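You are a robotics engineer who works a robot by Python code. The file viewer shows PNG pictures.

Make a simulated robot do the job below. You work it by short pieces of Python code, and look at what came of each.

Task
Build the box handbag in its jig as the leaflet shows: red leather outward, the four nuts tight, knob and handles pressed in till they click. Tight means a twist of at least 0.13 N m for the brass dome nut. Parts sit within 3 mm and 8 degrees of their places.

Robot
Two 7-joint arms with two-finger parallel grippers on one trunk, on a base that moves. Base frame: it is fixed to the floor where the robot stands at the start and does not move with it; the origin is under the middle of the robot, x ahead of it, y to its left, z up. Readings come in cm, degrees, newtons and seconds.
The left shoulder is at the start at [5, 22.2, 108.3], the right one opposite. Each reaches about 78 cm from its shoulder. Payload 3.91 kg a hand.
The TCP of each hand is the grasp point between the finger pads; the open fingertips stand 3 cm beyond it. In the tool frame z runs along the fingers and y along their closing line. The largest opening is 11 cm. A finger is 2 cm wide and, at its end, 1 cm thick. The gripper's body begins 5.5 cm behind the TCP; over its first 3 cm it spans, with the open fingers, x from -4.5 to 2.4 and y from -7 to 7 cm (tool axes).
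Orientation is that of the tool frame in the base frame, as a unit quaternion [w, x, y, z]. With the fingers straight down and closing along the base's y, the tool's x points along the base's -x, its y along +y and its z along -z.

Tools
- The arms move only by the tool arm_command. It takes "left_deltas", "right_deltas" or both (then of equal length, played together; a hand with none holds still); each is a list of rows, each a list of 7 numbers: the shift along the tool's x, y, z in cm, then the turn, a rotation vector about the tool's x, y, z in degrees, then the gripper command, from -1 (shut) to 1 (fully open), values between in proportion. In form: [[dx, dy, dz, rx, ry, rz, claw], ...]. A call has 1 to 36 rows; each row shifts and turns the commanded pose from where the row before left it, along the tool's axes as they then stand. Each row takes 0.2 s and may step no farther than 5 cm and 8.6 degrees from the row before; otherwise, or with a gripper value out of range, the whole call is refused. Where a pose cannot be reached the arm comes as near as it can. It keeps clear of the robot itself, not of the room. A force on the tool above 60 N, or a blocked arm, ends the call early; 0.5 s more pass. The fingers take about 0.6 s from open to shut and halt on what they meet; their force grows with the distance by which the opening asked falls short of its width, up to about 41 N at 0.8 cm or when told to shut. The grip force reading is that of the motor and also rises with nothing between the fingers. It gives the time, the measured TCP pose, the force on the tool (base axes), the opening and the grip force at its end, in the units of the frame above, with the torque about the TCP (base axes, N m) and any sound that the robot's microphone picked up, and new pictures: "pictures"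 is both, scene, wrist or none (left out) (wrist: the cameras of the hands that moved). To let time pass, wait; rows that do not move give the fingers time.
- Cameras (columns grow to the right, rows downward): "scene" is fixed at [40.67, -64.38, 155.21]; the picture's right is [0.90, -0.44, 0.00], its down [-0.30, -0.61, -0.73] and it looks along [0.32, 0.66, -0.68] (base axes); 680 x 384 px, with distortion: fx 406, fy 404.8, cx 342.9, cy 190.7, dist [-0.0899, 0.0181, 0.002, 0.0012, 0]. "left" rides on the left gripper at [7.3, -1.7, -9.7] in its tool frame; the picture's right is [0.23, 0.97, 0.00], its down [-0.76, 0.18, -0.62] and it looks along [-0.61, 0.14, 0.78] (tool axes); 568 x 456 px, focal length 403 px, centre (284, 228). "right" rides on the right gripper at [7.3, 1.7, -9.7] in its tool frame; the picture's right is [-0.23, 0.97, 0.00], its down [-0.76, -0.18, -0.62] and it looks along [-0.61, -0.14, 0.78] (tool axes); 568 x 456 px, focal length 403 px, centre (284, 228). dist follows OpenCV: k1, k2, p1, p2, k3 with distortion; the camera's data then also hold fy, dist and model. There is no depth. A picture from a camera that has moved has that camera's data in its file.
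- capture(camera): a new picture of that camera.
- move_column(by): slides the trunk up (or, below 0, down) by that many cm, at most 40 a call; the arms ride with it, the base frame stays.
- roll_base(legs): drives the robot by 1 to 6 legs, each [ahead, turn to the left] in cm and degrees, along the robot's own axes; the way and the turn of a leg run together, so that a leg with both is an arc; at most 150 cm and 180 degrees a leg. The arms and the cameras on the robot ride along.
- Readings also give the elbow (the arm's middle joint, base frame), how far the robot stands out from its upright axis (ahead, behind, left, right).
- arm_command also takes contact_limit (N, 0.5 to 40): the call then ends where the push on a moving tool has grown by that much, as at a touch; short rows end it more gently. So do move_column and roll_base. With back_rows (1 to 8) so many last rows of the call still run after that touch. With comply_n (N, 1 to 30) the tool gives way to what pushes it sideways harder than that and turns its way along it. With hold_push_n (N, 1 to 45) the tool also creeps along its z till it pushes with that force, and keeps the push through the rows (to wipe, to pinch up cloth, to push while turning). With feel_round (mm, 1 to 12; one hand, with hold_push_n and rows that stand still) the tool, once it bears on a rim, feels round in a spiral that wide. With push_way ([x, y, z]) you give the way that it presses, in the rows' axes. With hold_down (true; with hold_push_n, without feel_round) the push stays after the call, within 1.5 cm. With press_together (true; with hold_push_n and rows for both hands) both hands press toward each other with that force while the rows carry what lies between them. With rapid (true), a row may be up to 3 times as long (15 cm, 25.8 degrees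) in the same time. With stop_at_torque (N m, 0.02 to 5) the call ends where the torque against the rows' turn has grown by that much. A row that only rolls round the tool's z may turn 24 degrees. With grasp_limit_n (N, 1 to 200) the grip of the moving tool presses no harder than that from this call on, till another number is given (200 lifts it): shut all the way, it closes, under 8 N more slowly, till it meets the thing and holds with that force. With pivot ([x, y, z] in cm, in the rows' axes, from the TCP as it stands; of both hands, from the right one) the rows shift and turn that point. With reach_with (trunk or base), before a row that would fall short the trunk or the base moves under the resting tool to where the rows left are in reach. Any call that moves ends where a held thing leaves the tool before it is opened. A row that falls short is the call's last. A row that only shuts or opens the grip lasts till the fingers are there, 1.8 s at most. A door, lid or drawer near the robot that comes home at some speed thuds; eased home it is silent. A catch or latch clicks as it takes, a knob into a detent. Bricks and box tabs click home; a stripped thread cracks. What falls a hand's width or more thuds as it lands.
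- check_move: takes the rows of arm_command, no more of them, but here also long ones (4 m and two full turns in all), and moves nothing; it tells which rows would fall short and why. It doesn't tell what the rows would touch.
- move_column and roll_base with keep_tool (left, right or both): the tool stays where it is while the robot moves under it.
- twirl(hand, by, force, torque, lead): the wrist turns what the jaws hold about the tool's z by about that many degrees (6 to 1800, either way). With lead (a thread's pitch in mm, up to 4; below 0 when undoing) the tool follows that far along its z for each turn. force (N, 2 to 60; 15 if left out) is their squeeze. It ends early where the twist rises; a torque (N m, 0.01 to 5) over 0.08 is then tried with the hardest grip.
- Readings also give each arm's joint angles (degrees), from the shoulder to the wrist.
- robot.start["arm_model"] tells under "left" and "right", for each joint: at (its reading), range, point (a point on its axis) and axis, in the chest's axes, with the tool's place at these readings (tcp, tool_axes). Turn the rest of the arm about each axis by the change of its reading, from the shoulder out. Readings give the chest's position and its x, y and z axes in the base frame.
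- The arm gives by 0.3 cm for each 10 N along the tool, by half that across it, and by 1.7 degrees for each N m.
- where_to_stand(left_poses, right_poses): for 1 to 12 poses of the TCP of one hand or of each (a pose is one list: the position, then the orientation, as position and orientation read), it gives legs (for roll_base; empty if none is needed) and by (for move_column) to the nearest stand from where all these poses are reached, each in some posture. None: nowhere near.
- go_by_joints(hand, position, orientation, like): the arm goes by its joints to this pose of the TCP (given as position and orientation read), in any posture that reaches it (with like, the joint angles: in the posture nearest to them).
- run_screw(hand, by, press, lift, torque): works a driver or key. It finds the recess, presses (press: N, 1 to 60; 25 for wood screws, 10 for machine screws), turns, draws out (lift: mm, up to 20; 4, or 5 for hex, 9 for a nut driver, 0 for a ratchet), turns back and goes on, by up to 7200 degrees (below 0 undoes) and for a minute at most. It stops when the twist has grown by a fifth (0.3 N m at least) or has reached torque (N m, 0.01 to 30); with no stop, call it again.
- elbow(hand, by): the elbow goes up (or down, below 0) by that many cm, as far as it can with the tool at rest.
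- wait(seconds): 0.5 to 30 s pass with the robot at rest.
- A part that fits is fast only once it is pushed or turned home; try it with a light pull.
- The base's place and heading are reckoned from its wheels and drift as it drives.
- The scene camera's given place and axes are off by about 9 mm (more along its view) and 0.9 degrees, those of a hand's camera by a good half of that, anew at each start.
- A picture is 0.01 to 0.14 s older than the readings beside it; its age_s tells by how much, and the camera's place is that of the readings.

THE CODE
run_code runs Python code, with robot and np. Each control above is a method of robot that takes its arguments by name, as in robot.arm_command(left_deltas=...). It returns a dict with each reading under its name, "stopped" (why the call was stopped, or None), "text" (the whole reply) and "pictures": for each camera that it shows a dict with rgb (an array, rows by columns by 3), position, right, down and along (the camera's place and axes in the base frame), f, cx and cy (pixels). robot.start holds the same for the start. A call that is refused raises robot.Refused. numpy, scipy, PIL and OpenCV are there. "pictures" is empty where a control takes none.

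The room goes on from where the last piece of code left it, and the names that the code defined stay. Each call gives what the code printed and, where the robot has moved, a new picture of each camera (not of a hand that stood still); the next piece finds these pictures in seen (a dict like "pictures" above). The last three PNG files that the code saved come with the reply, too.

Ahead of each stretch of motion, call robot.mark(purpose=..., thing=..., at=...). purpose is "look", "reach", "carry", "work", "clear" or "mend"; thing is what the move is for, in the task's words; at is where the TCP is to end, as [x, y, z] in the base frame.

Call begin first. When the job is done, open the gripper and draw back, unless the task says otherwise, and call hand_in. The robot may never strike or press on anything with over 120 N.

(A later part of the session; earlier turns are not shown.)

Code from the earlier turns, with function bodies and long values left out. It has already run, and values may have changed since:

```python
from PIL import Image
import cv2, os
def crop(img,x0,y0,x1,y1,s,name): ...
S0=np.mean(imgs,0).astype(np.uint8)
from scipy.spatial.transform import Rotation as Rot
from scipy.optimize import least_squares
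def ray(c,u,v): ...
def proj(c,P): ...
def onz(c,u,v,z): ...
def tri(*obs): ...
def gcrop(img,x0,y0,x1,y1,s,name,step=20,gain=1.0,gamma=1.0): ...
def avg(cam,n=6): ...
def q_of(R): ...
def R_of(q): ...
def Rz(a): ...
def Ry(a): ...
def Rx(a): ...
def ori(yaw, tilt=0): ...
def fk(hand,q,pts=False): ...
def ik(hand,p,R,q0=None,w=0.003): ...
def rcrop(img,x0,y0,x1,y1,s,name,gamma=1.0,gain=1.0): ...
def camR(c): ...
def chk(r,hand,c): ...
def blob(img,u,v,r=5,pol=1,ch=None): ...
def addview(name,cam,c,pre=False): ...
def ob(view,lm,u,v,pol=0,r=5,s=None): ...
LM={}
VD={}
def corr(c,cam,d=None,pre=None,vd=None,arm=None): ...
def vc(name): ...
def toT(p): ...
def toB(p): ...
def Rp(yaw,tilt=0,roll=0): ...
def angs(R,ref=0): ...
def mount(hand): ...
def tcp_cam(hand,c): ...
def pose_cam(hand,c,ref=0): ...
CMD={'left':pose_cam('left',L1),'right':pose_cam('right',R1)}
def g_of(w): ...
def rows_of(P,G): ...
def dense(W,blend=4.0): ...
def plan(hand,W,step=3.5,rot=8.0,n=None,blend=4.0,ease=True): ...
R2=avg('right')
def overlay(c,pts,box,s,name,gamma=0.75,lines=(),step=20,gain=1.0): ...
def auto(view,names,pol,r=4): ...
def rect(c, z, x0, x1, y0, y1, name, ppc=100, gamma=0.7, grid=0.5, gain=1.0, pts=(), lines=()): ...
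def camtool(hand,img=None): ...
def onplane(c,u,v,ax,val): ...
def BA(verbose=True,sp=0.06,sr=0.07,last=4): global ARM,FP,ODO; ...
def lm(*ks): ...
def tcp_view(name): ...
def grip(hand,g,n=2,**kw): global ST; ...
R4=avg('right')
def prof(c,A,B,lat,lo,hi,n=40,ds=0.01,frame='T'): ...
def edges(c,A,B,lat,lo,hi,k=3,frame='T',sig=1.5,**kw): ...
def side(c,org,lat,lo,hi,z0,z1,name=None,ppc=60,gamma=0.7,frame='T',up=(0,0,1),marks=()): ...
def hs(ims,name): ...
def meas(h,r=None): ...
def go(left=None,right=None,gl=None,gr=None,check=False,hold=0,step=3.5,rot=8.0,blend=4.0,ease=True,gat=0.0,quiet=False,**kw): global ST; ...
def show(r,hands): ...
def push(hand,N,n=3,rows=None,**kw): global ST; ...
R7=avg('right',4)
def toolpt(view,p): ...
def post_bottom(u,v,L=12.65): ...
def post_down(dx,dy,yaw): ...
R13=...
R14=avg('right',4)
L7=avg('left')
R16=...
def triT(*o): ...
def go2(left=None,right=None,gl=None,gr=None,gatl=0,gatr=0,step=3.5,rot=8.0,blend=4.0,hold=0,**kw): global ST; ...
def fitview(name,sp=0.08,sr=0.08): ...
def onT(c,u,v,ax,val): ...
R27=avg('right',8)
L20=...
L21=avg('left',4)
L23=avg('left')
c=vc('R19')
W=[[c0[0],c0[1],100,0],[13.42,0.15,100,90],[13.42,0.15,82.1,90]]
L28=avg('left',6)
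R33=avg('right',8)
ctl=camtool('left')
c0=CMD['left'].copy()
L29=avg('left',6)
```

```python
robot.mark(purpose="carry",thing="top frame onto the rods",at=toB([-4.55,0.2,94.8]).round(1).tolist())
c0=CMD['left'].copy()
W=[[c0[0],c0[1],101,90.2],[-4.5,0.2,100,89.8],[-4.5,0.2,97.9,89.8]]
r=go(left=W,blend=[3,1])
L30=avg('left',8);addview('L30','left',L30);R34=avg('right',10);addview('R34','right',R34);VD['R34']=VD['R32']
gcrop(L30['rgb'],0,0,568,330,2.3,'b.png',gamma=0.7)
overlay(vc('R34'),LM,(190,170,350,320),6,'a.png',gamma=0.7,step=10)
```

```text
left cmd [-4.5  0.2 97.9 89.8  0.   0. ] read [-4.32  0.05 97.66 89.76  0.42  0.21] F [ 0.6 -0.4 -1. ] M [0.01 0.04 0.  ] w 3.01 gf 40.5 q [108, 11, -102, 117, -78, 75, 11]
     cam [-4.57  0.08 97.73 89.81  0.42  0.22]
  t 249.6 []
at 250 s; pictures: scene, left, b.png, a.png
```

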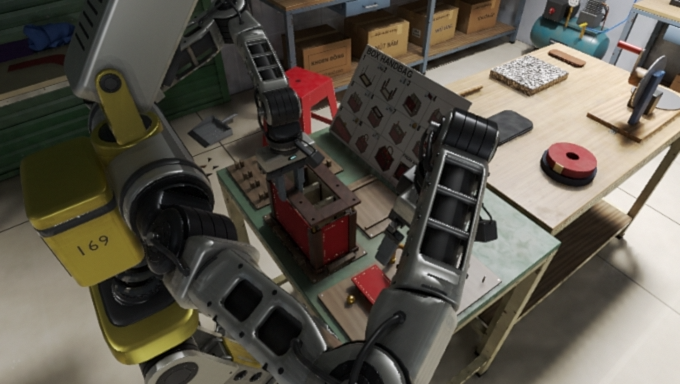

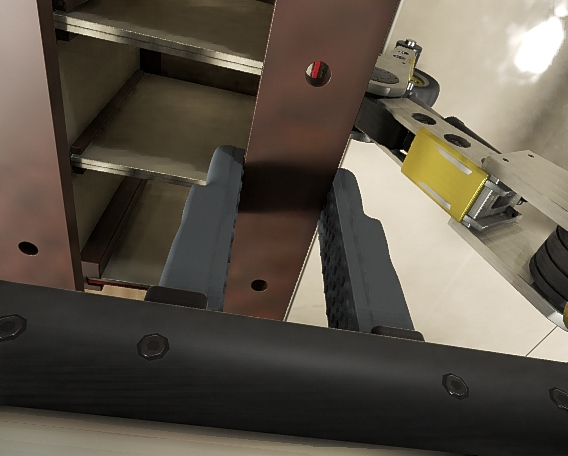

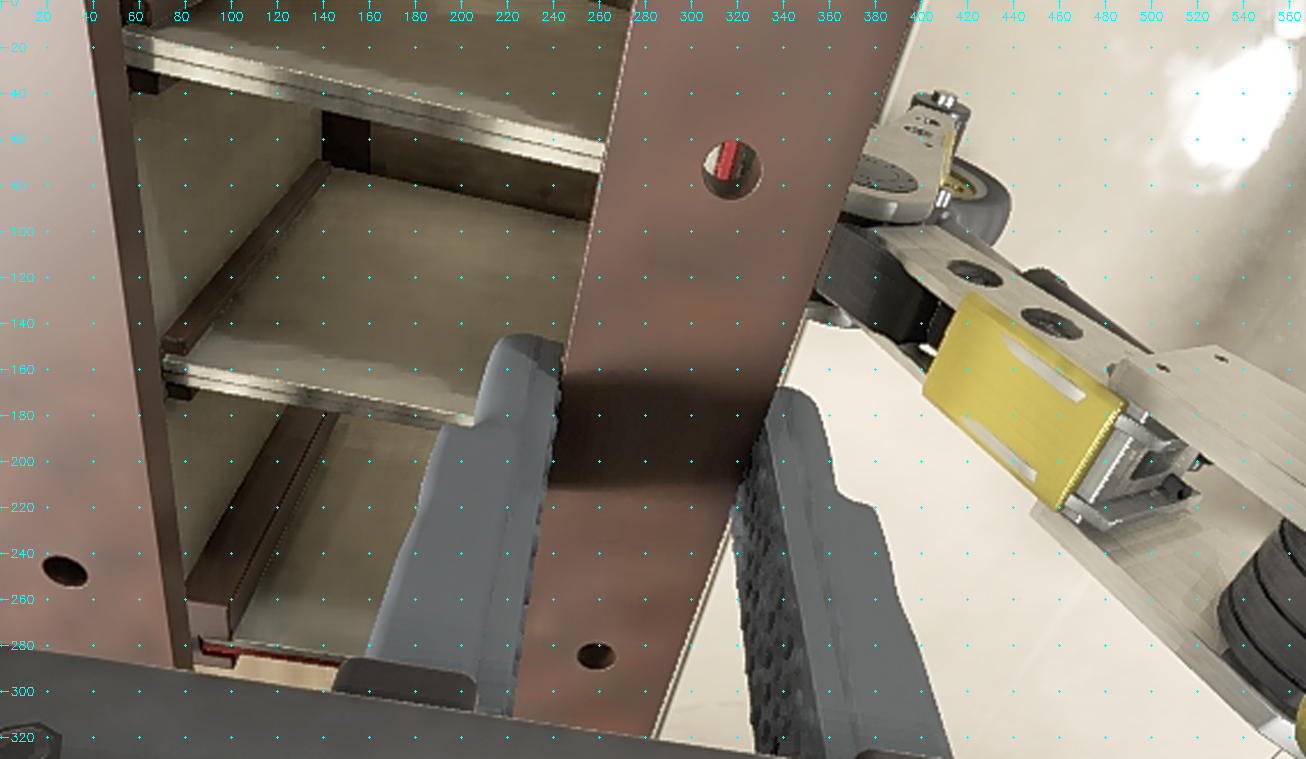

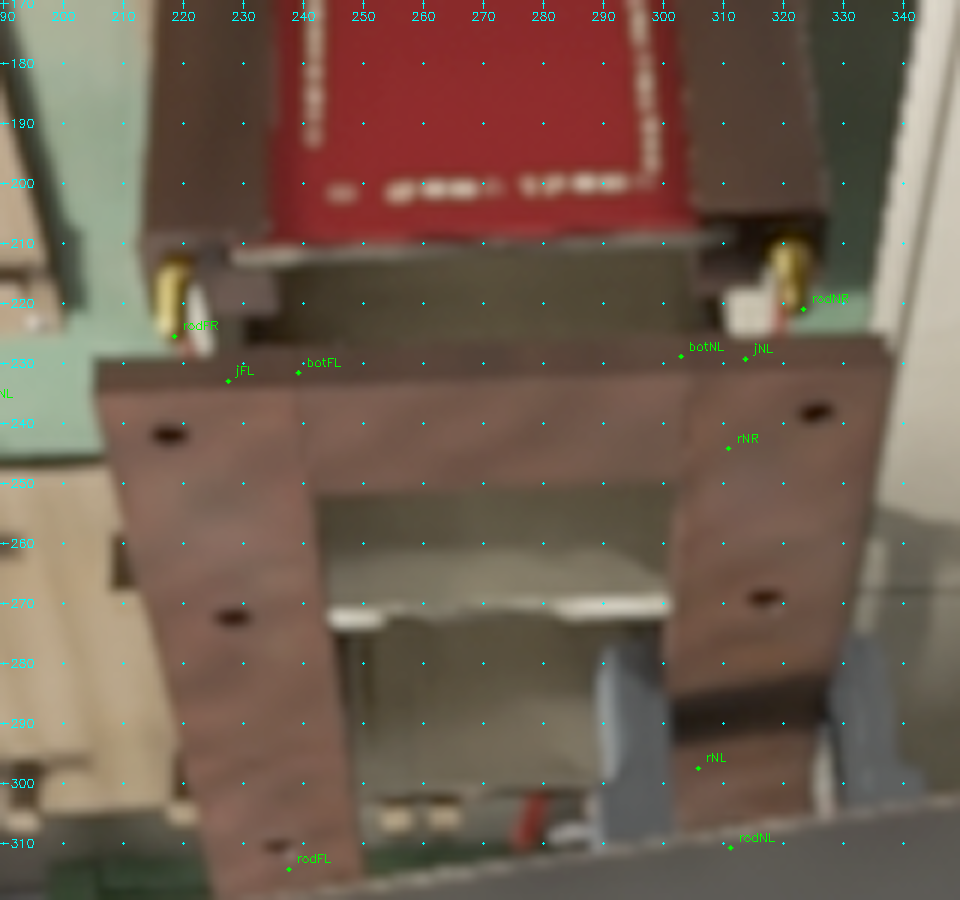

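```python
auto('R34',['jFR','jNR','tNL'],1,5);fitview('R34');cR=vc('R34')
FH=dict(NR=(-5,-10),FR=(5,-10),hNR=(-4.6,-4.5),hFR=(4.6,-4.5),hFL=(4.6,4.5),hNL=(-4.6,4.5),NL=(-5,10),FL=(5,10))
oR={k:blob(R34['rgb'],u,v,5,-1) for k,(u,v) in dict(FR=(217.6,242),NR=(325.5,238),hFR=(228,272.3),hNR=(317,269),hFL=(235.7,310.5)).items()};print(oR)
oL=dict(hNR=(317.7,73.3),hNL=(258.5,284.8),hFL=(27.8,247.8))
def fpts(x,ks): return np.array([[*FH[k],0] for k in ks])@Rot.from_rotvec(np.radians(x[3:6])).as_matrix().T+x[:3]
cL=vc('L30')
sL=least_squares(lambda x:(proj(cL,toB(fpts(x,oL)))-np.array(list(oL.values()))).ravel(),[0,0,95.8,0,0,0]);print('left',sL.x)
sR=least_squares(lambda x:np.r_[(proj(cR,toB(fpts(x,oR)))-np.array(list(oR.values()))).ravel()/0.25,(x[2]-sL.x[2])/0.1,(x[3:5]-sL.x[3:5])/0.3],sL.x);print('right',sR.x,sR.fun.round(1))
print('left holes',fpts(sL.x,['NR','FR','NL','FL']).round(2).tolist());print('right holes',fpts(sR.x,['NR','FR','NL','FL']).round(2).tolist())
c33=corr(R33,'right',vd=VD['R34']);c33=dict(cR,rgb=R33['rgb'])
print('posts R',[edges(c33,[x,-10.42,88],[x,-10.42,91.5],[1,0,0],-2,2,k=3) for x in (5,-5)])
print('rods R',[edges(c33,[x,y,92.6],[x,y,93.3],[1,0,0],-.6,.6,k=2) for x,y in ((5,-9.75),(-5,-9.75),(5,10.25),(-5,10.25))])
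print('tips R',[toT(onz(c33,u,v,93.6)).round(2) for u,v in ((217.5,224.3),(321.8,220.3),(237.3,314.5))])
print('L: FL post',[onT(cL,u,v,2,92.2).round(2) for u,v in ((81,261.5),(99.5,263),(101.5,290))])
print('L: dividers',[edges(cL,[1,y,91.4],[3,y,91.4],[0,1,0],-.7,.7,k=3) for y in (-2.85,3.15)],'short panel',edges(cL,[1.8,10.25,92.15],[3,10.25,92.15],[0,1,0],-.7,.7,k=3))
print('L: near panel via hole',[onT(cL,u,v,2,92.1).round(2) for u,v in ((316.5,68),)])
```

```text
R34 vd [ 0.002  0.017  0.006  0.017  0.    -0.006] rms 0.17 []
{'FR': (217.74657002329798, 242.07895418068858), 'NR': (325.4628252788104, 238.2732342007435), 'hFR': (228.43770491803278, 272.5377049180328), 'hNR': (316.8308702791462, 269.2036124794746), 'hFL': (235.74569640062597, 310.4694835680751)}
left [-0.095  0.193 95.7    1.06   0.068 -0.707]
right [ 0.017  0.304 95.676  0.344  0.255 -0.652] [ 0.7 -0.4 -0.3 -0.1 -0.6 -0.2 -0.1 -0.2  0.3  1.3 -0.2 -2.4  0.6]
left holes [[-5.22, -9.74, 95.52], [4.78, -9.87, 95.51], [-4.97, 10.25, 95.89], [5.03, 10.13, 95.88]]
right holes [[-5.1, -9.64, 95.64], [4.9, -9.75, 95.59], [-4.87, 10.36, 95.76], [5.13, 10.25, 95.71]]
posts R [[(0.48, 4.8), (1.38, -1.3), (1.86, -1.3)], [(-1.95, -3.0), (-0.72, 1.3), (1.96, 4.9)]]
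rods R [[(-0.25, -10.6), (-0.02, 10.1)], [(-0.01, 12.4), (0.5, -6.5)], [(-0.09, 9.2), (0.27, -9.5)], [(-0.08, 2.3), (0.26, -2.0)]]
tips R [array([ 5.02, -9.85, 93.6 ]), array([-4.97, -9.76, 93.6 ]), array([ 5.05, 10.29, 93.6 ])]
L: FL post [array([ 4.26,  8.81, 92.2 ]), array([ 3.32,  8.71, 92.2 ]), array([ 3.34, 10.85, 92.2 ])]
L: dividers [[(-0.15, 18.1), (0.09, -18.5), (0.37, -25.1)], [(-0.24, 15.1), (-0.17, -12.5), (0.29, -16.5)]] short panel [(-0.42, 9.4), (-0.31, -12.9), (0.13, 22.6)]
L: near panel via hole [array([-5.19, -3.39, 92.1 ])]
at 250 s; pictures: none, as the robot has not moved
```

```python
robot.mark(purpose="work",thing="top frame onto the rods",at=toB([-4.55,0.15,94.8]).round(1).tolist())
c0=CMD['left'].copy();x,y=c0[0]-0.05,c0[1]-0.03
r=go(left=[[x,y,97.1,90.25,-0.5],[x,y,94.7,90.25,-0.5]],step=0.4,rot=0.5,blend=0.1,contact_limit=7,hold=2)
L31=avg('left',4);R35=avg('right',6)
gcrop(R35['rgb'],190,170,350,320,6,'a.png',gamma=0.7,step=10)
```

```text
left cmd [-4.55  0.17 94.7  90.25 -0.5   0.  ] read [-4.44  0.14 94.75 90.09  0.24 -0.1 ] F [ 0.3 -0.3  2.9] M [ 0.2  -0.06  0.03] w 3.01 gf 40.7 q [104, 11, -106, 117, -83, 72, 13]
     cam [-4.48  0.17 94.74 90.3   0.08 -0.06]
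  t 252.2 []
at 252 s; pictures: scene, left, a.png
```

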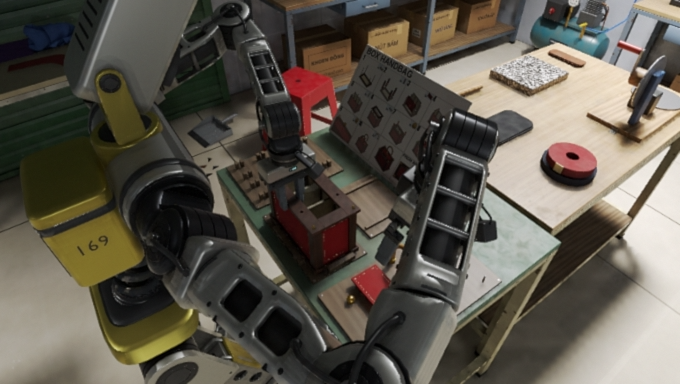

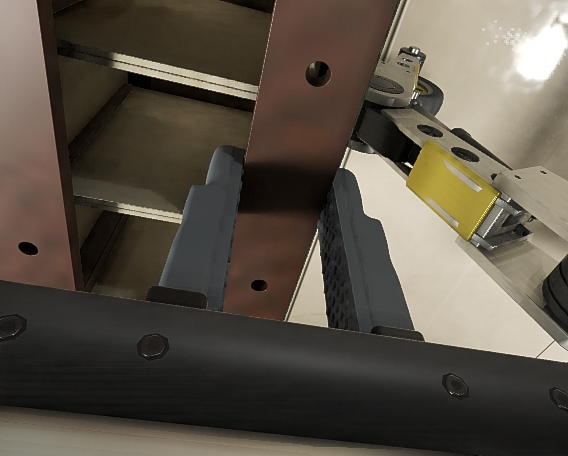

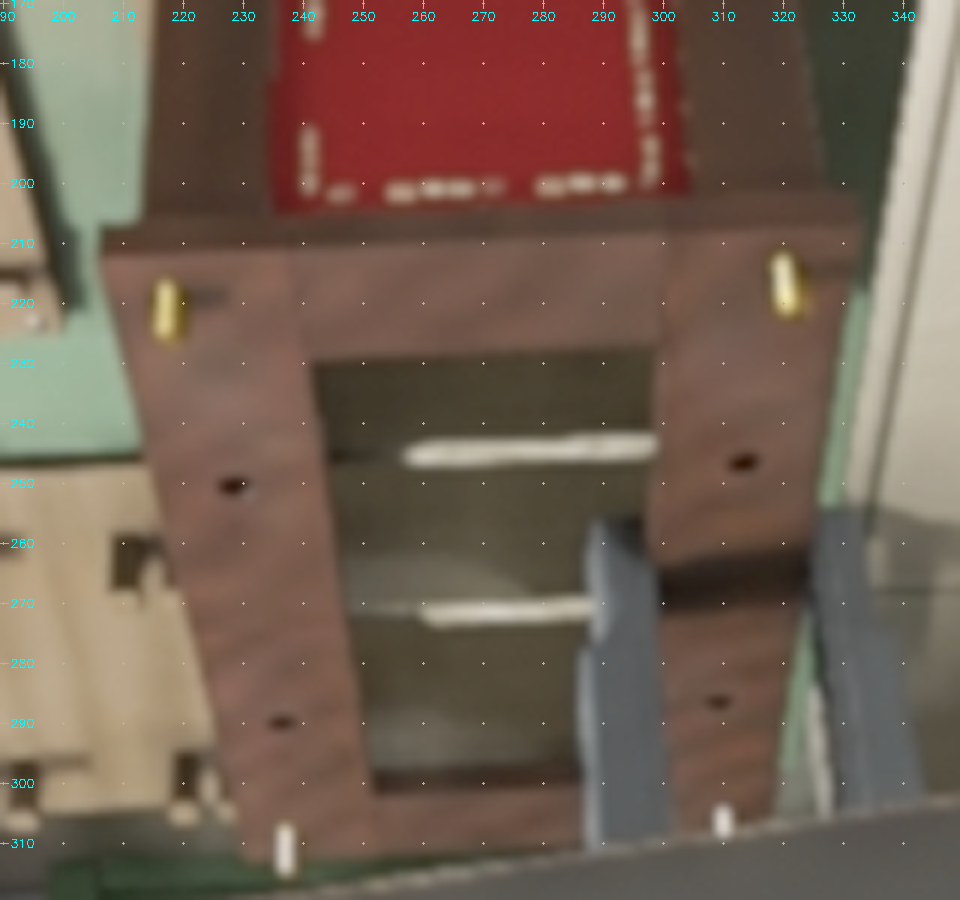

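```python
def cr(img,u,v,r,s,gamma=0.8):
    a=np.pad(img,((r,r),(r,r),(0,0)))[int(v):int(v)+2*r,int(u):int(u)+2*r]
    a=(((a/255.)**gamma)*255).astype(np.uint8);im=np.ascontiguousarray(cv2.resize(a,None,fx=s,fy=s,interpolation=cv2.INTER_CUBIC))
    u0,v0=int(u)-r,int(v)-r
    for x in range((u0+9)//10*10,u0+2*r,10):
        cv2.putText(im,str(x),(int((x-u0+.5)*s)-12,12),0,0.35,(0,255,255),1)
        for y in range((v0+9)//10*10,v0+2*r,10): cv2.circle(im,(int((x-u0+.5)*s),int((y-v0+.5)*s)),1,(0,255,255),-1)
    for y in range((v0+9)//10*10,v0+2*r,10): cv2.putText(im,str(y),(1,int((y-v0+.5)*s)+4),0,0.35,(0,255,255),1)
    return im
row1=np.hstack([cr(R13['rgb'],96,138,28,6),cr(L21['rgb'],433,181,28,6),cr(R16['rgb'],488,160,28,6),cr(L20['rgb'],391,102,28,6)])
row2=np.hstack([cr(R14['rgb'],201,20,28,6),cr(R7['rgb'],179,146,28,6),cr(R4['rgb'],143,75,28,6),cr(L23['rgb'],48,185,28,6)])
row3=np.hstack([cr(R13['rgb'],57,324,28,6),cr(R7['rgb'],90,178,28,6),cr(R4['rgb'],45,112,28,6),cr(R27['rgb'],298,34,28,6)])
Image.fromarray(np.vstack([row1,row2,row3])).save('a.png')
Image.fromarray(np.hstack([cr(L7['rgb'],158,259,14,12),cr(L7['rgb'],286,280,18,int(12*14/18*1.0))[:0] if 0 else cr(L7['rgb'],288,276,14,12),cr(R2['rgb'],372,106,14,12),cr(S0,350,299,14,12)])).save('b.png')
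```

```text
at 252 s; pictures: a.png, b.png
```

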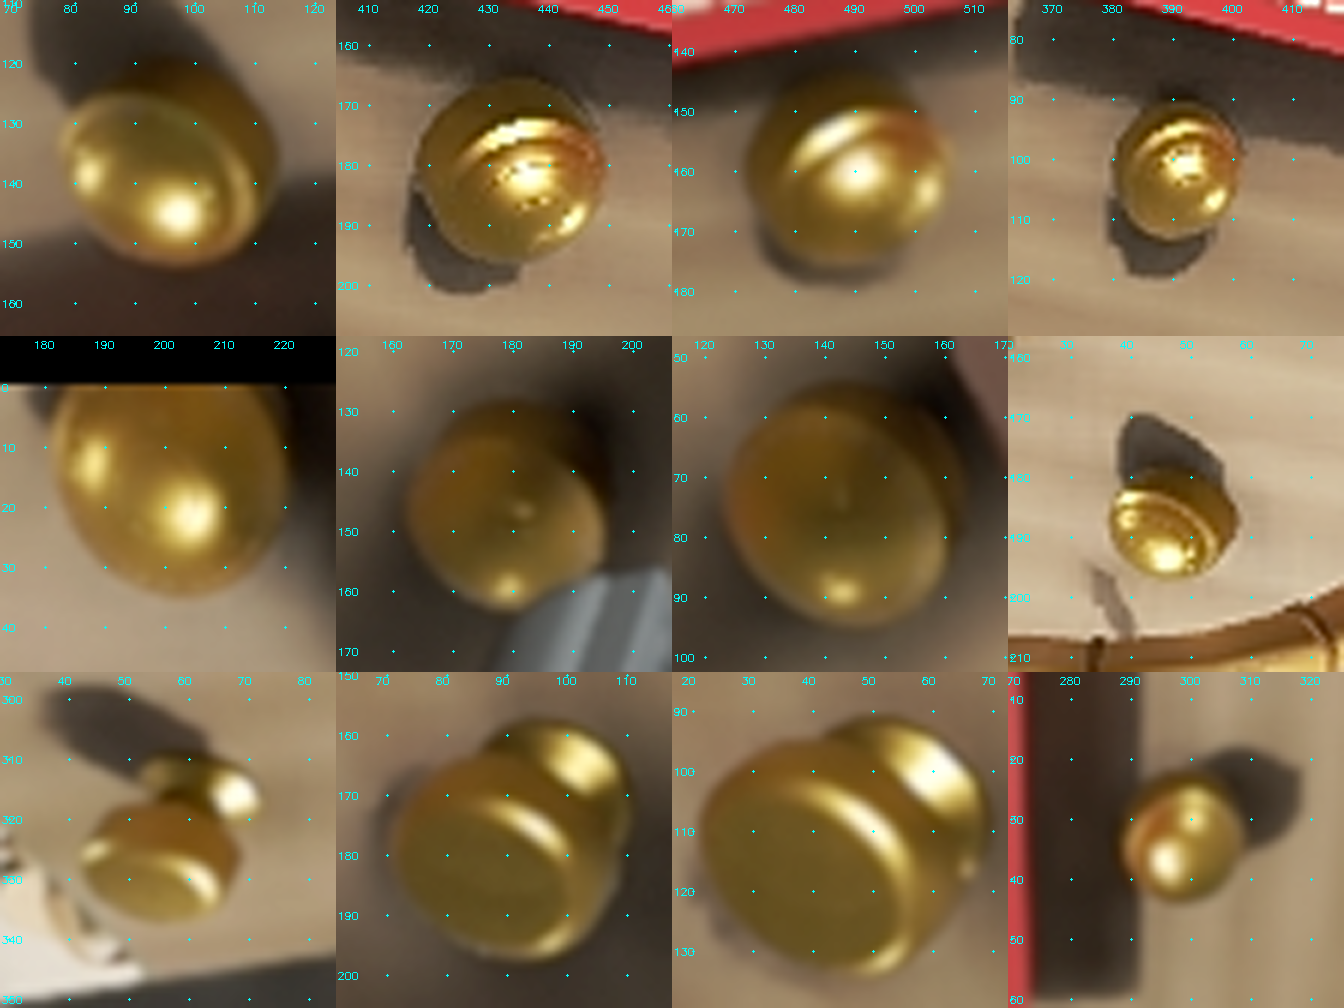

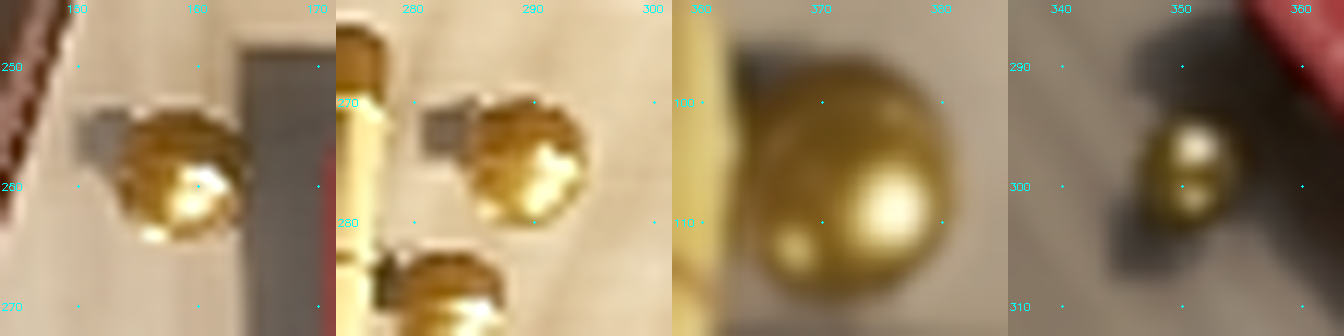

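```python
addview('R4','right',R4);ob('R4','tFR',337,92,s=0.5);ob('R4','p3',198.3,55.3,s=0.8);fitview('R4')
addview('L21','left',L21);ob('L21','tNL',343,214,s=0.8);VD['L21']=VD['L20']*0.5
def tt(d): return triT(*[(vc(k),u,v) for k,(u,v) in d.items()])
N={}
N[1]=tt(dict(R13=(95.7,136.5),L21=(433.3,180.8),R16=(489,159.3),L20=(391,101.8),R27=(298.7,33),L7=(158.5,259),R2=(121.3,23.7)))
N[2]=tt(dict(R2=(371.5,106),L7=(289,275),S=(426,244.3)))
N[3]=tt(dict(R14=(201.5,14.5),L23=(47.8,187.5),R1=(225.3,189.5),L7=(282,287)))
N[4]=tt(dict(R7=(179.5,145.5),R4=(143.3,74.8),R3=(168.5,46.5),R1=(160.5,185.5),R2=(292.8,200.5)))
KN=tt(dict(R13=(54,331),R7=(87.5,184),R4=(39,119),R2=(242.5,192.5),R1=(137.7,155.5)))
print(N,KN)
def circ(p,r,z,n=24): return [toB([p[0]+r*np.cos(a),p[1]+r*np.sin(a),z]) for a in np.linspace(0,2*np.pi,n+1)]
def ov(view,lines,u,v,r,s,gamma=0.8):
    c=vc(view) if isinstance(view,str) else view;im=cr(c['rgb'],u,v,r,s,gamma);u0,v0=int(u)-r,int(v)-r
    for L in lines:
        q=((proj(c,np.array(L))-[u0,v0]+.5)*s-.5)*8;cv2.polylines(im,[q.round().astype(np.int32)],False,(0,255,0),1,cv2.LINE_AA,3)
    return im
def nutm(p,z0=78.7,r=0.87,h=0.9,d=0.6): return [circ(p,r,z0),circ(p,r,z0+h),circ(p,r*0.7,z0+h+d*0.7),circ(p,0.03,z0+h+d)]
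row=[ov('R13',nutm(N[1][0]),96,138,28,6),ov('L21',nutm(N[1][0]),433,181,28,6),ov('R7',nutm(N[4][0]),179,146,28,6),ov('L23',nutm(N[3][0]),48,185,28,6)]
k=KN[0];km=[circ(k,0.8,k[2]),circ(k,1.0,k[2]-0.2),circ(k,1.0,k[2]-0.9),circ(k,0.85,78.8)]
row2=[ov('R13',km,57,324,28,6),ov('R7',km,90,178,28,6),ov('R4',km,45,112,28,6),ov('R2',km,243,190,14,12)]
Image.fromarray(np.vstack([np.hstack(row),np.hstack(row2)])).save('a.png')
```

```text
R4 vd [ 0.025  0.117  0.019  0.106 -0.056  0.047] rms 0.62 []
{1: (array([ -3.51, -20.76,  79.17]), [0.1, 0.19, 0.04, 0.08, 0.08, 0.08, 0.08]), 2: (array([ 20.  , -19.16,  79.3 ]), [0.01, 0.05, 0.04]), 3: (array([ 19.82, -23.78,  79.15]), [0.13, 0.11, 0.02, 0.16]), 4: (array([ 17.24, -32.42,  79.09]), [0.05, 0.03, 0.02, 0.12, 0.05])} (array([ 11.49, -32.89,  80.33]), [0.02, 0.03, 0.08, 0.17, 0.11])
at 252 s; pictures: a.png
```

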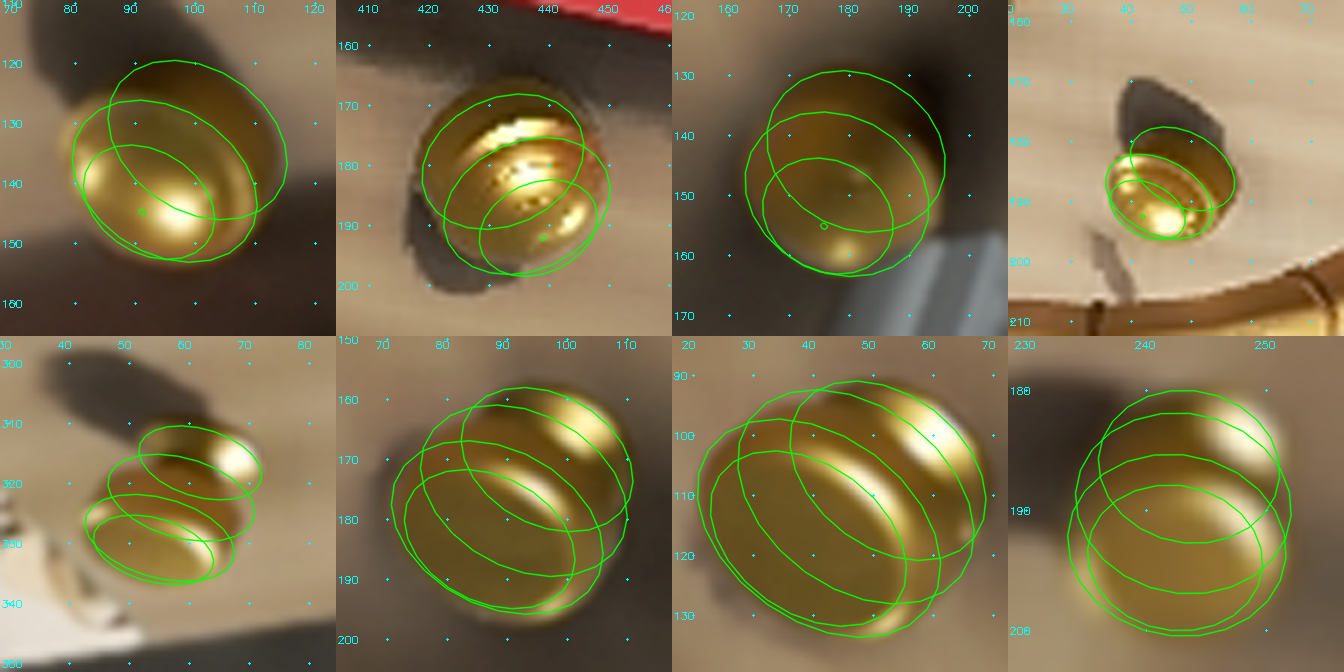

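```python
addview('R14b','right',R14)
for nm in ('L23','R1'):
    pass
a=side(vc('L23'),[9.8,-22,0],[0,1,0],-7,7,77,90,None,ppc=45);b=side(vc('L23'),[16.3,-22,0],[0,1,0],-7,7,77,90,None,ppc=45)
c_=side(vc('R1'),[9.8,-22,0],[0,1,0],-7,7,77,90,None,ppc=45);d=side(vc('R1'),[16.3,-22,0],[0,1,0],-7,7,77,90,None,ppc=45)
Image.fromarray(np.vstack([np.hstack([a,b]),np.hstack([c_,d])])).save('a.png')
for nm,v in (('L7',vc('L7')),('R2',vc('R2')),('R27',vc('R27'))):
    print(nm,toT(v['position']))
a=rect(vc('L7'),79.3,7,22,-29,-15,None,ppc=45,grid=1);b=rect(vc('R2'),79.3,7,22,-29,-15,None,ppc=45,grid=1)
hs([a,b],'b.png')
print('feet',tt(dict(R1=(247.5,119),R2=(285.5,53.5),L7=(237.3,262),L23=(98,118))),tt(dict(R1=(179,133),R2=(251.5,137))),tt(dict(R1=(260,164),R2=(350.5,80.5),L7=(273.3,267),L23=(101.5,178))),tt(dict(R1=(196.7,177),R2=(310,159.5),L7=(264.3,292))))
```

```text
L7 [  7.366  41.667 120.145]
R2 [  6.728  -8.248 117.126]
R27 [ -0.133 -40.531 117.165]
feet (array([ 10.4 , -17.84,  79.31]), [0.08, 0.1, 0.22, 0.25]) (array([ 10.4 , -27.  ,  78.71]), [0.12, 0.12]) (array([ 16.96, -17.88,  79.22]), [0.09, 0.1, 0.31, 0.34]) (array([ 16.91, -26.96,  79.  ]), [0.17, 0.1, 0.18])
at 252 s; pictures: a.png, b.png
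```

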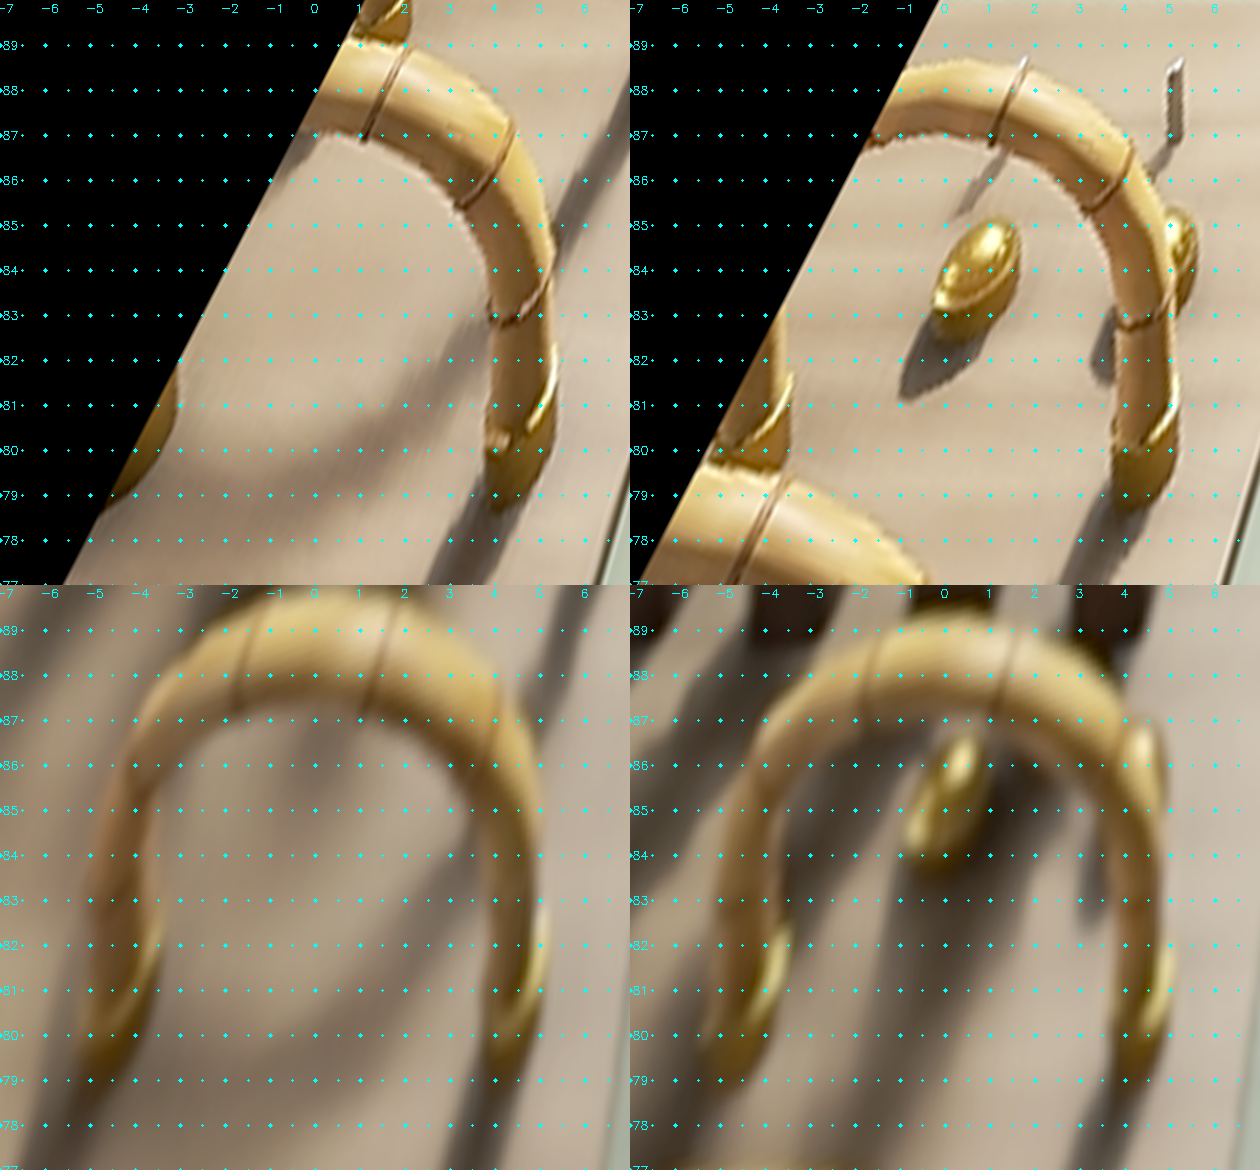

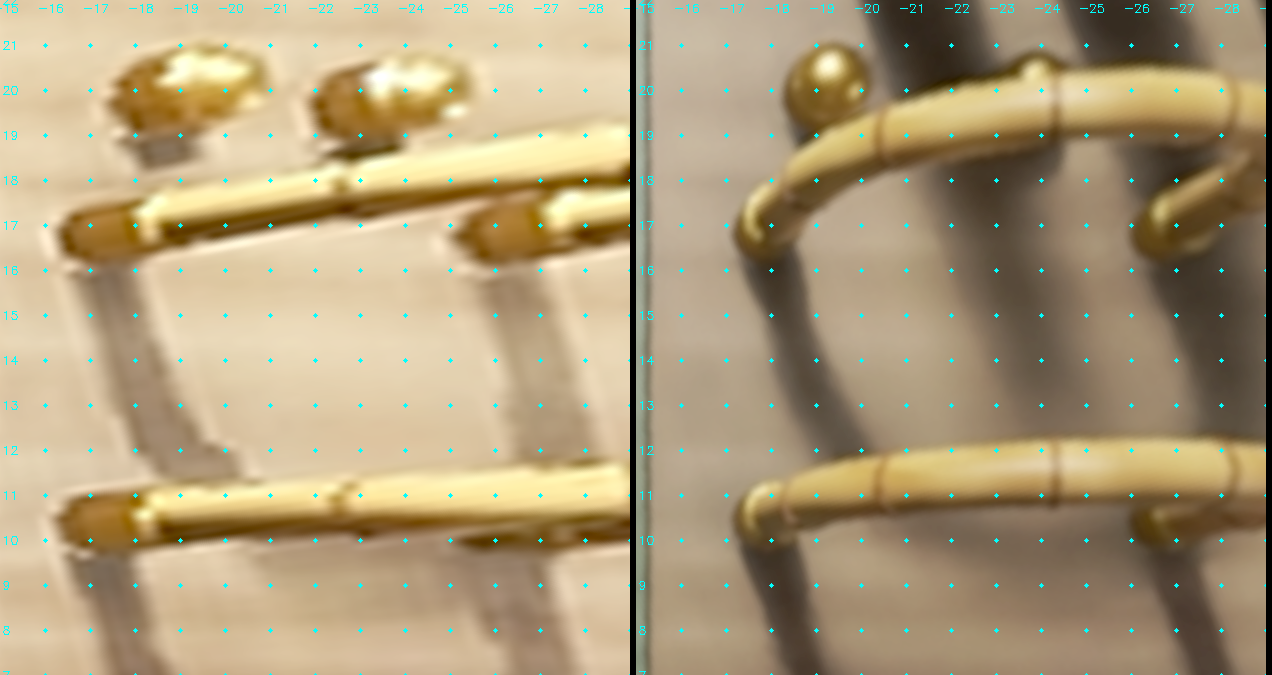

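```python
robot.mark(purpose="clear",thing="top frame",at=toB([4,36,104]).round(1).tolist())
r=grip('left',g_of(4.6),1)
c0=CMD['left'].copy()
WL=[[c0[0],c0[1],103,90],[4,35,105,265,30]];n1=N[1][0];WR=[[n1[0],n1[1]-1,97,-60,0],[n1[0],n1[1],85.5,0,0]]
PP=go(left=WL,right=WR,check=True,rot=8.4)
```

```text
left cmd [-4.55  0.17 94.7  90.25 -0.5   0.  ] read [-4.44  0.14 94.75 90.09  0.08 -0.09] F [ 0.4 -1.2  0.1] M [ 0.01 -0.01 -0.01] w 4.59 gf 0.1 q [105, 10, -106, 117, -83, 72, 13]
     cam [-4.47  0.17 94.74 90.31  0.08 -0.06]
  t 253.2 []
rows 33 every row is in reach
at 253 s; pictures: scene, left
```

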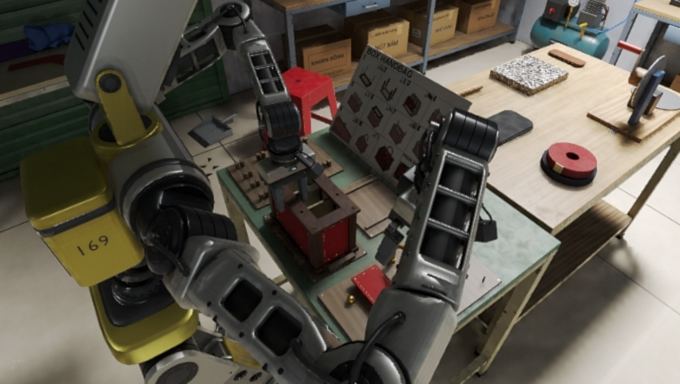

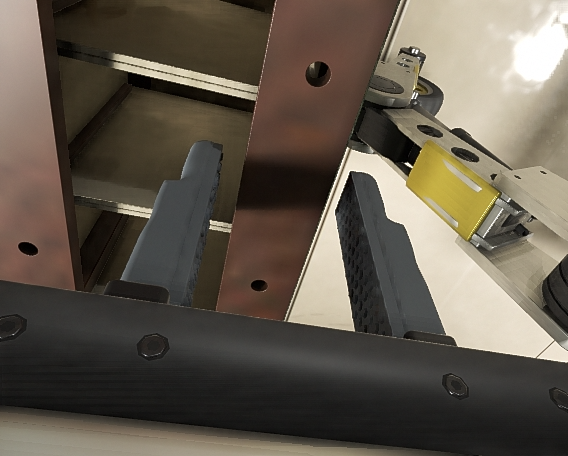

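```python
robot.mark(purpose="reach",thing="brass dome nut",at=toB([n1[0],n1[1],81.9]).round(1).tolist())
r=go2(left=WL,right=WR,gl=1.0,gatl=0.4,gr=g_of(3.6),rot=8.4)
L32=avg('left',6);addview('L32','left',L32);R36=avg('right',6);addview('R36','right',R36)
overlay(vc('L32'),LM,(120,0,440,320),3.3,'a.png')
u,v=proj(vc('R36'),toB([n1[0],n1[1],79.2]))[0]
Image.fromarray(ov('R36',nutm(n1,78.65,0.9),u,v,50,7)).save('b.png')
```

```text
left cmd [  4.  35. 105. 265.  30.   0.] read [  4.33  34.95 105.08 265.14  29.84  -0.19] F [-0.3 -0.9 -0.3] M [ 0.01 -0.    0.  ] w 10.99 gf 0.1 q [129, 78, -124, 100, -53, 86, 105]
     cam [  4.19  34.88 105.12 265.14  29.9   -0.18]
right cmd [ -3.51 -20.76  85.5    0.     0.     0.  ] read [ -3.56 -20.93  85.41  -0.3    0.01   0.11] F [0.3 0.2 0.6] M [-0.04  0.01  0.01] w 3.62 gf 0.1 q [99, 60, -126, 132, -107, 66, -104]
     cam [ -3.75 -21.    85.5   -0.32  -0.03   0.01]
  t 260.3 []
at 260 s; pictures: scene, right, left, a.png, b.png
```

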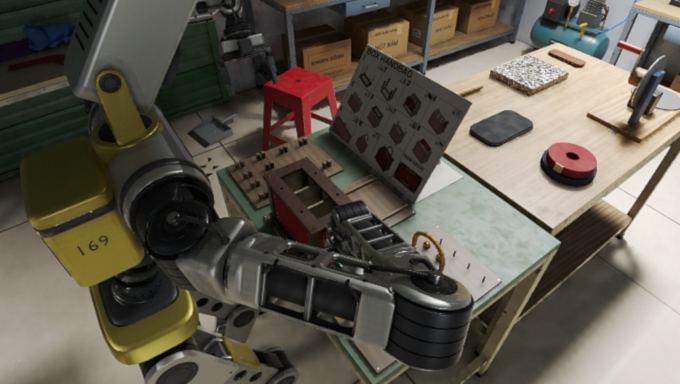

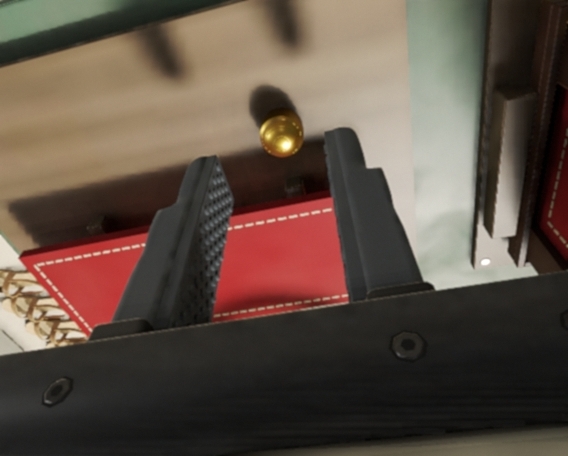

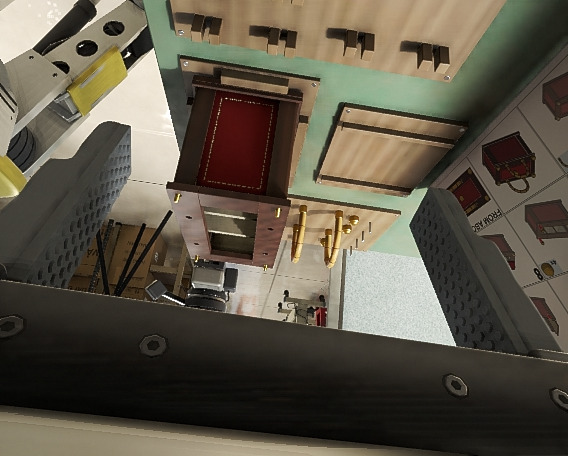

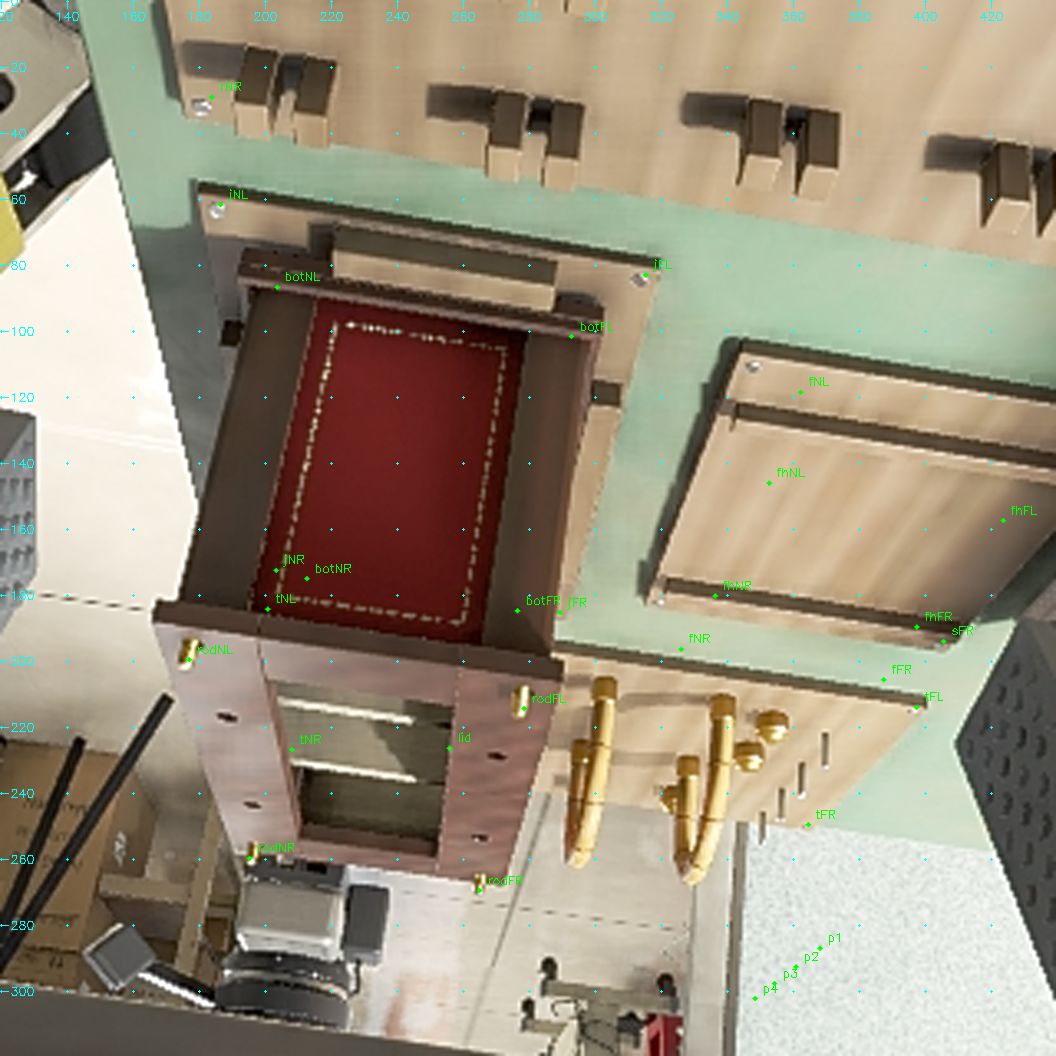

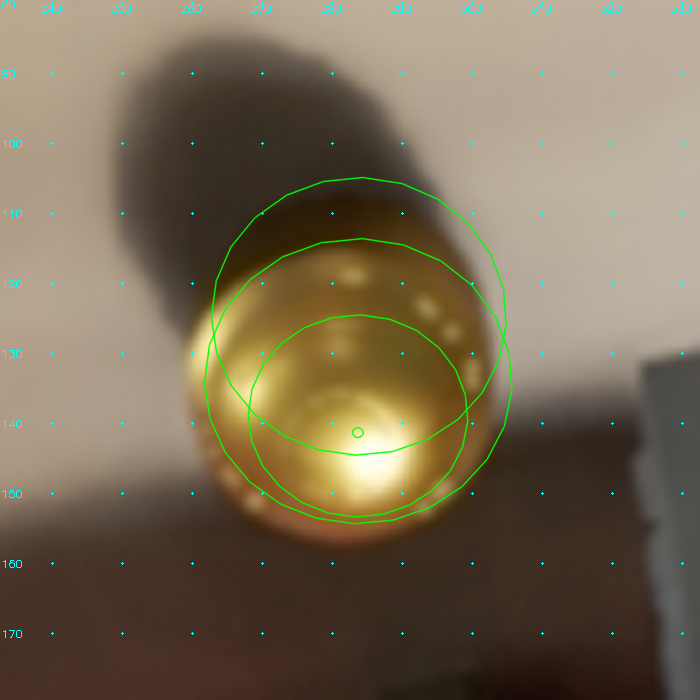

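```python
def nut_pos(view,u,v,z0=78.65):
    # silhouette centre -> nut axis, by the size model
    c=vc(view);p=toT(onz(c,u,v,z0+0.55))
    for i in range(3):
        q=proj(c,np.vstack(nutm(p,z0,0.9)));m=(q.min(0)+q.max(0))/2
        p=p+toT(onz(c,u,v,z0+0.55))-toT(onz(c,m[0],m[1],z0+0.55))
    return p
p=nut_pos('R36',281,132.3);t=tcp_view('R36');print(p,t)
c0=CMD['right'].copy();d=p[:2]-t[:2]
r=go(right=[[c0[0]+d[0],c0[1]+d[1],83.8,0],[c0[0]+d[0],c0[1]+d[1],82.0,0]],step=1.2,blend=0.5)
R37=avg('right',4)
r=grip('right',-1,3)
R38=avg('right',4)
def nut_tool(x,y,zb,r=0.9,h=0.9,d=0.6):
    cc=lambda r,z:[[x+r*np.cos(a),y+r*np.sin(a),z] for a in np.linspace(0,2*np.pi,25)]
    return [cc(r,zb),cc(r,zb-h),cc(r*0.7,zb-h-d*0.7),cc(0.03,zb-h-d)]
hs([ov(camtool('right',R37['rgb']),nut_tool(0,0,3.3),275,160,50,6),ov(camtool('right',R38['rgb']),nut_tool(0,0,3.3),275,160,50,6)],'a.png')
```

```text
[ -3.417 -20.896  79.2  ] [ -3.753 -20.998  85.496  -0.317  -0.027   0.012]
right cmd [ -3.17 -20.66  82.     0.     0.     0.  ] read [ -3.29 -20.89  81.72  -0.3    0.01   0.11] F [-0.2  0.2  0. ] M [ 0.02 -0.01  0.01] w 3.62 gf 0.0 q [89, 58, -124, 128, -113, 64, -104]
     cam [ -3.38 -20.83  81.7   -0.48   0.04  -0.02]
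  t 261.3 []
right cmd [ -3.17 -20.66  82.     0.     0.     0.  ] read [ -3.21 -20.91  81.88  -0.3    0.01   0.11] F [-0.3 -0.5 -0.2] M [ 0.02  0.01 -0.02] w 1.65 gf 41.1 q [89, 58, -124, 128, -113, 64, -104]
     cam [ -3.49 -20.82  81.94  -0.42   0.02   0.08]
  t 262.2 []
at 262 s; pictures: scene, right, a.png
```

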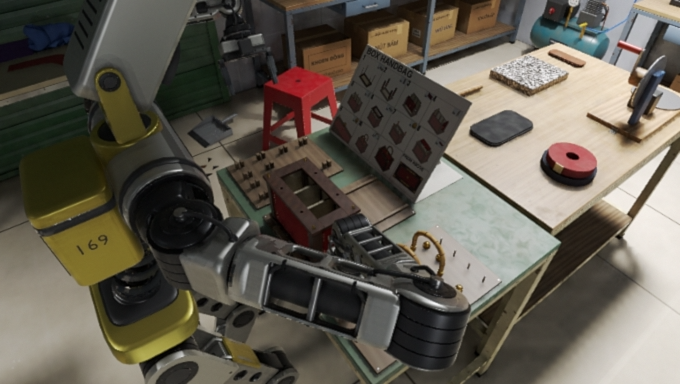

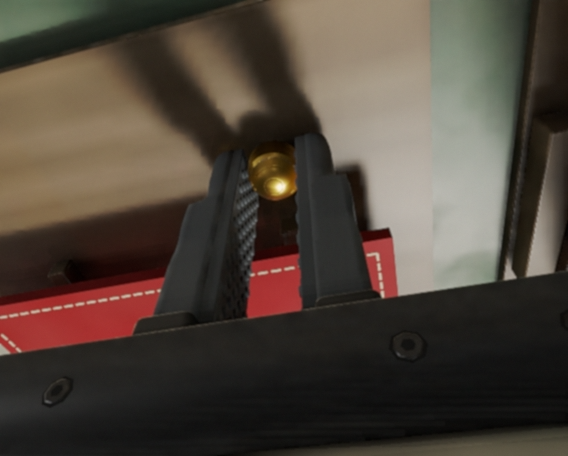

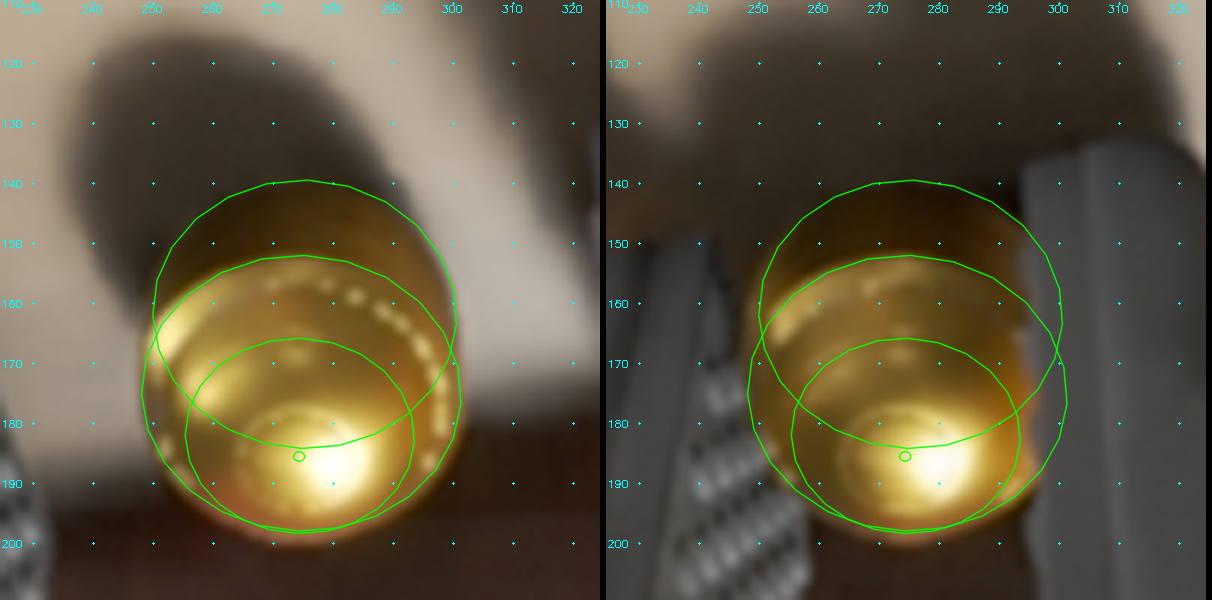

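```python
robot.mark(purpose="carry",thing="brass dome nut to the near-right rod",at=toB([-5,-9.75,96.7]).round(1).tolist())
c0=CMD['right'].copy()
W=[[c0[0],c0[1],101,0],[-4.9,-9.65,101,55],[-4.9,-9.65,99.4,55]]
PP=go(right=W,blend=[3,0.8],check=True)
r=go(right=W,blend=[3,0.8])
R39=avg('right',6);addview('R39','right',R39);L33=avg('left',6)
overlay(vc('R39'),{k:LM[k] for k in ('rodNR','rodNL','rodFR','rodFL')},(180,40,380,240),5,'a.png',step=10)
gcrop(L33['rgb'],160,220,300,310,8,'b.png',step=10,gamma=0.8)
```

```text
rows 14 every row is in reach
right cmd [-4.9  -9.65 99.4  55.    0.    0.  ] read [-4.76 -9.84 99.28 54.57  0.26 -0.02] F [-0.2  0.5 -0.5] M [ 0.02 -0.02  0.  ] w 1.65 gf 41.4 q [108, 40, -102, 134, -80, 80, -142]
     cam [-4.87 -9.72 99.21 54.47  0.28  0.04]
  t 265.5 []
at 265 s; pictures: scene, right, a.png, b.png
```

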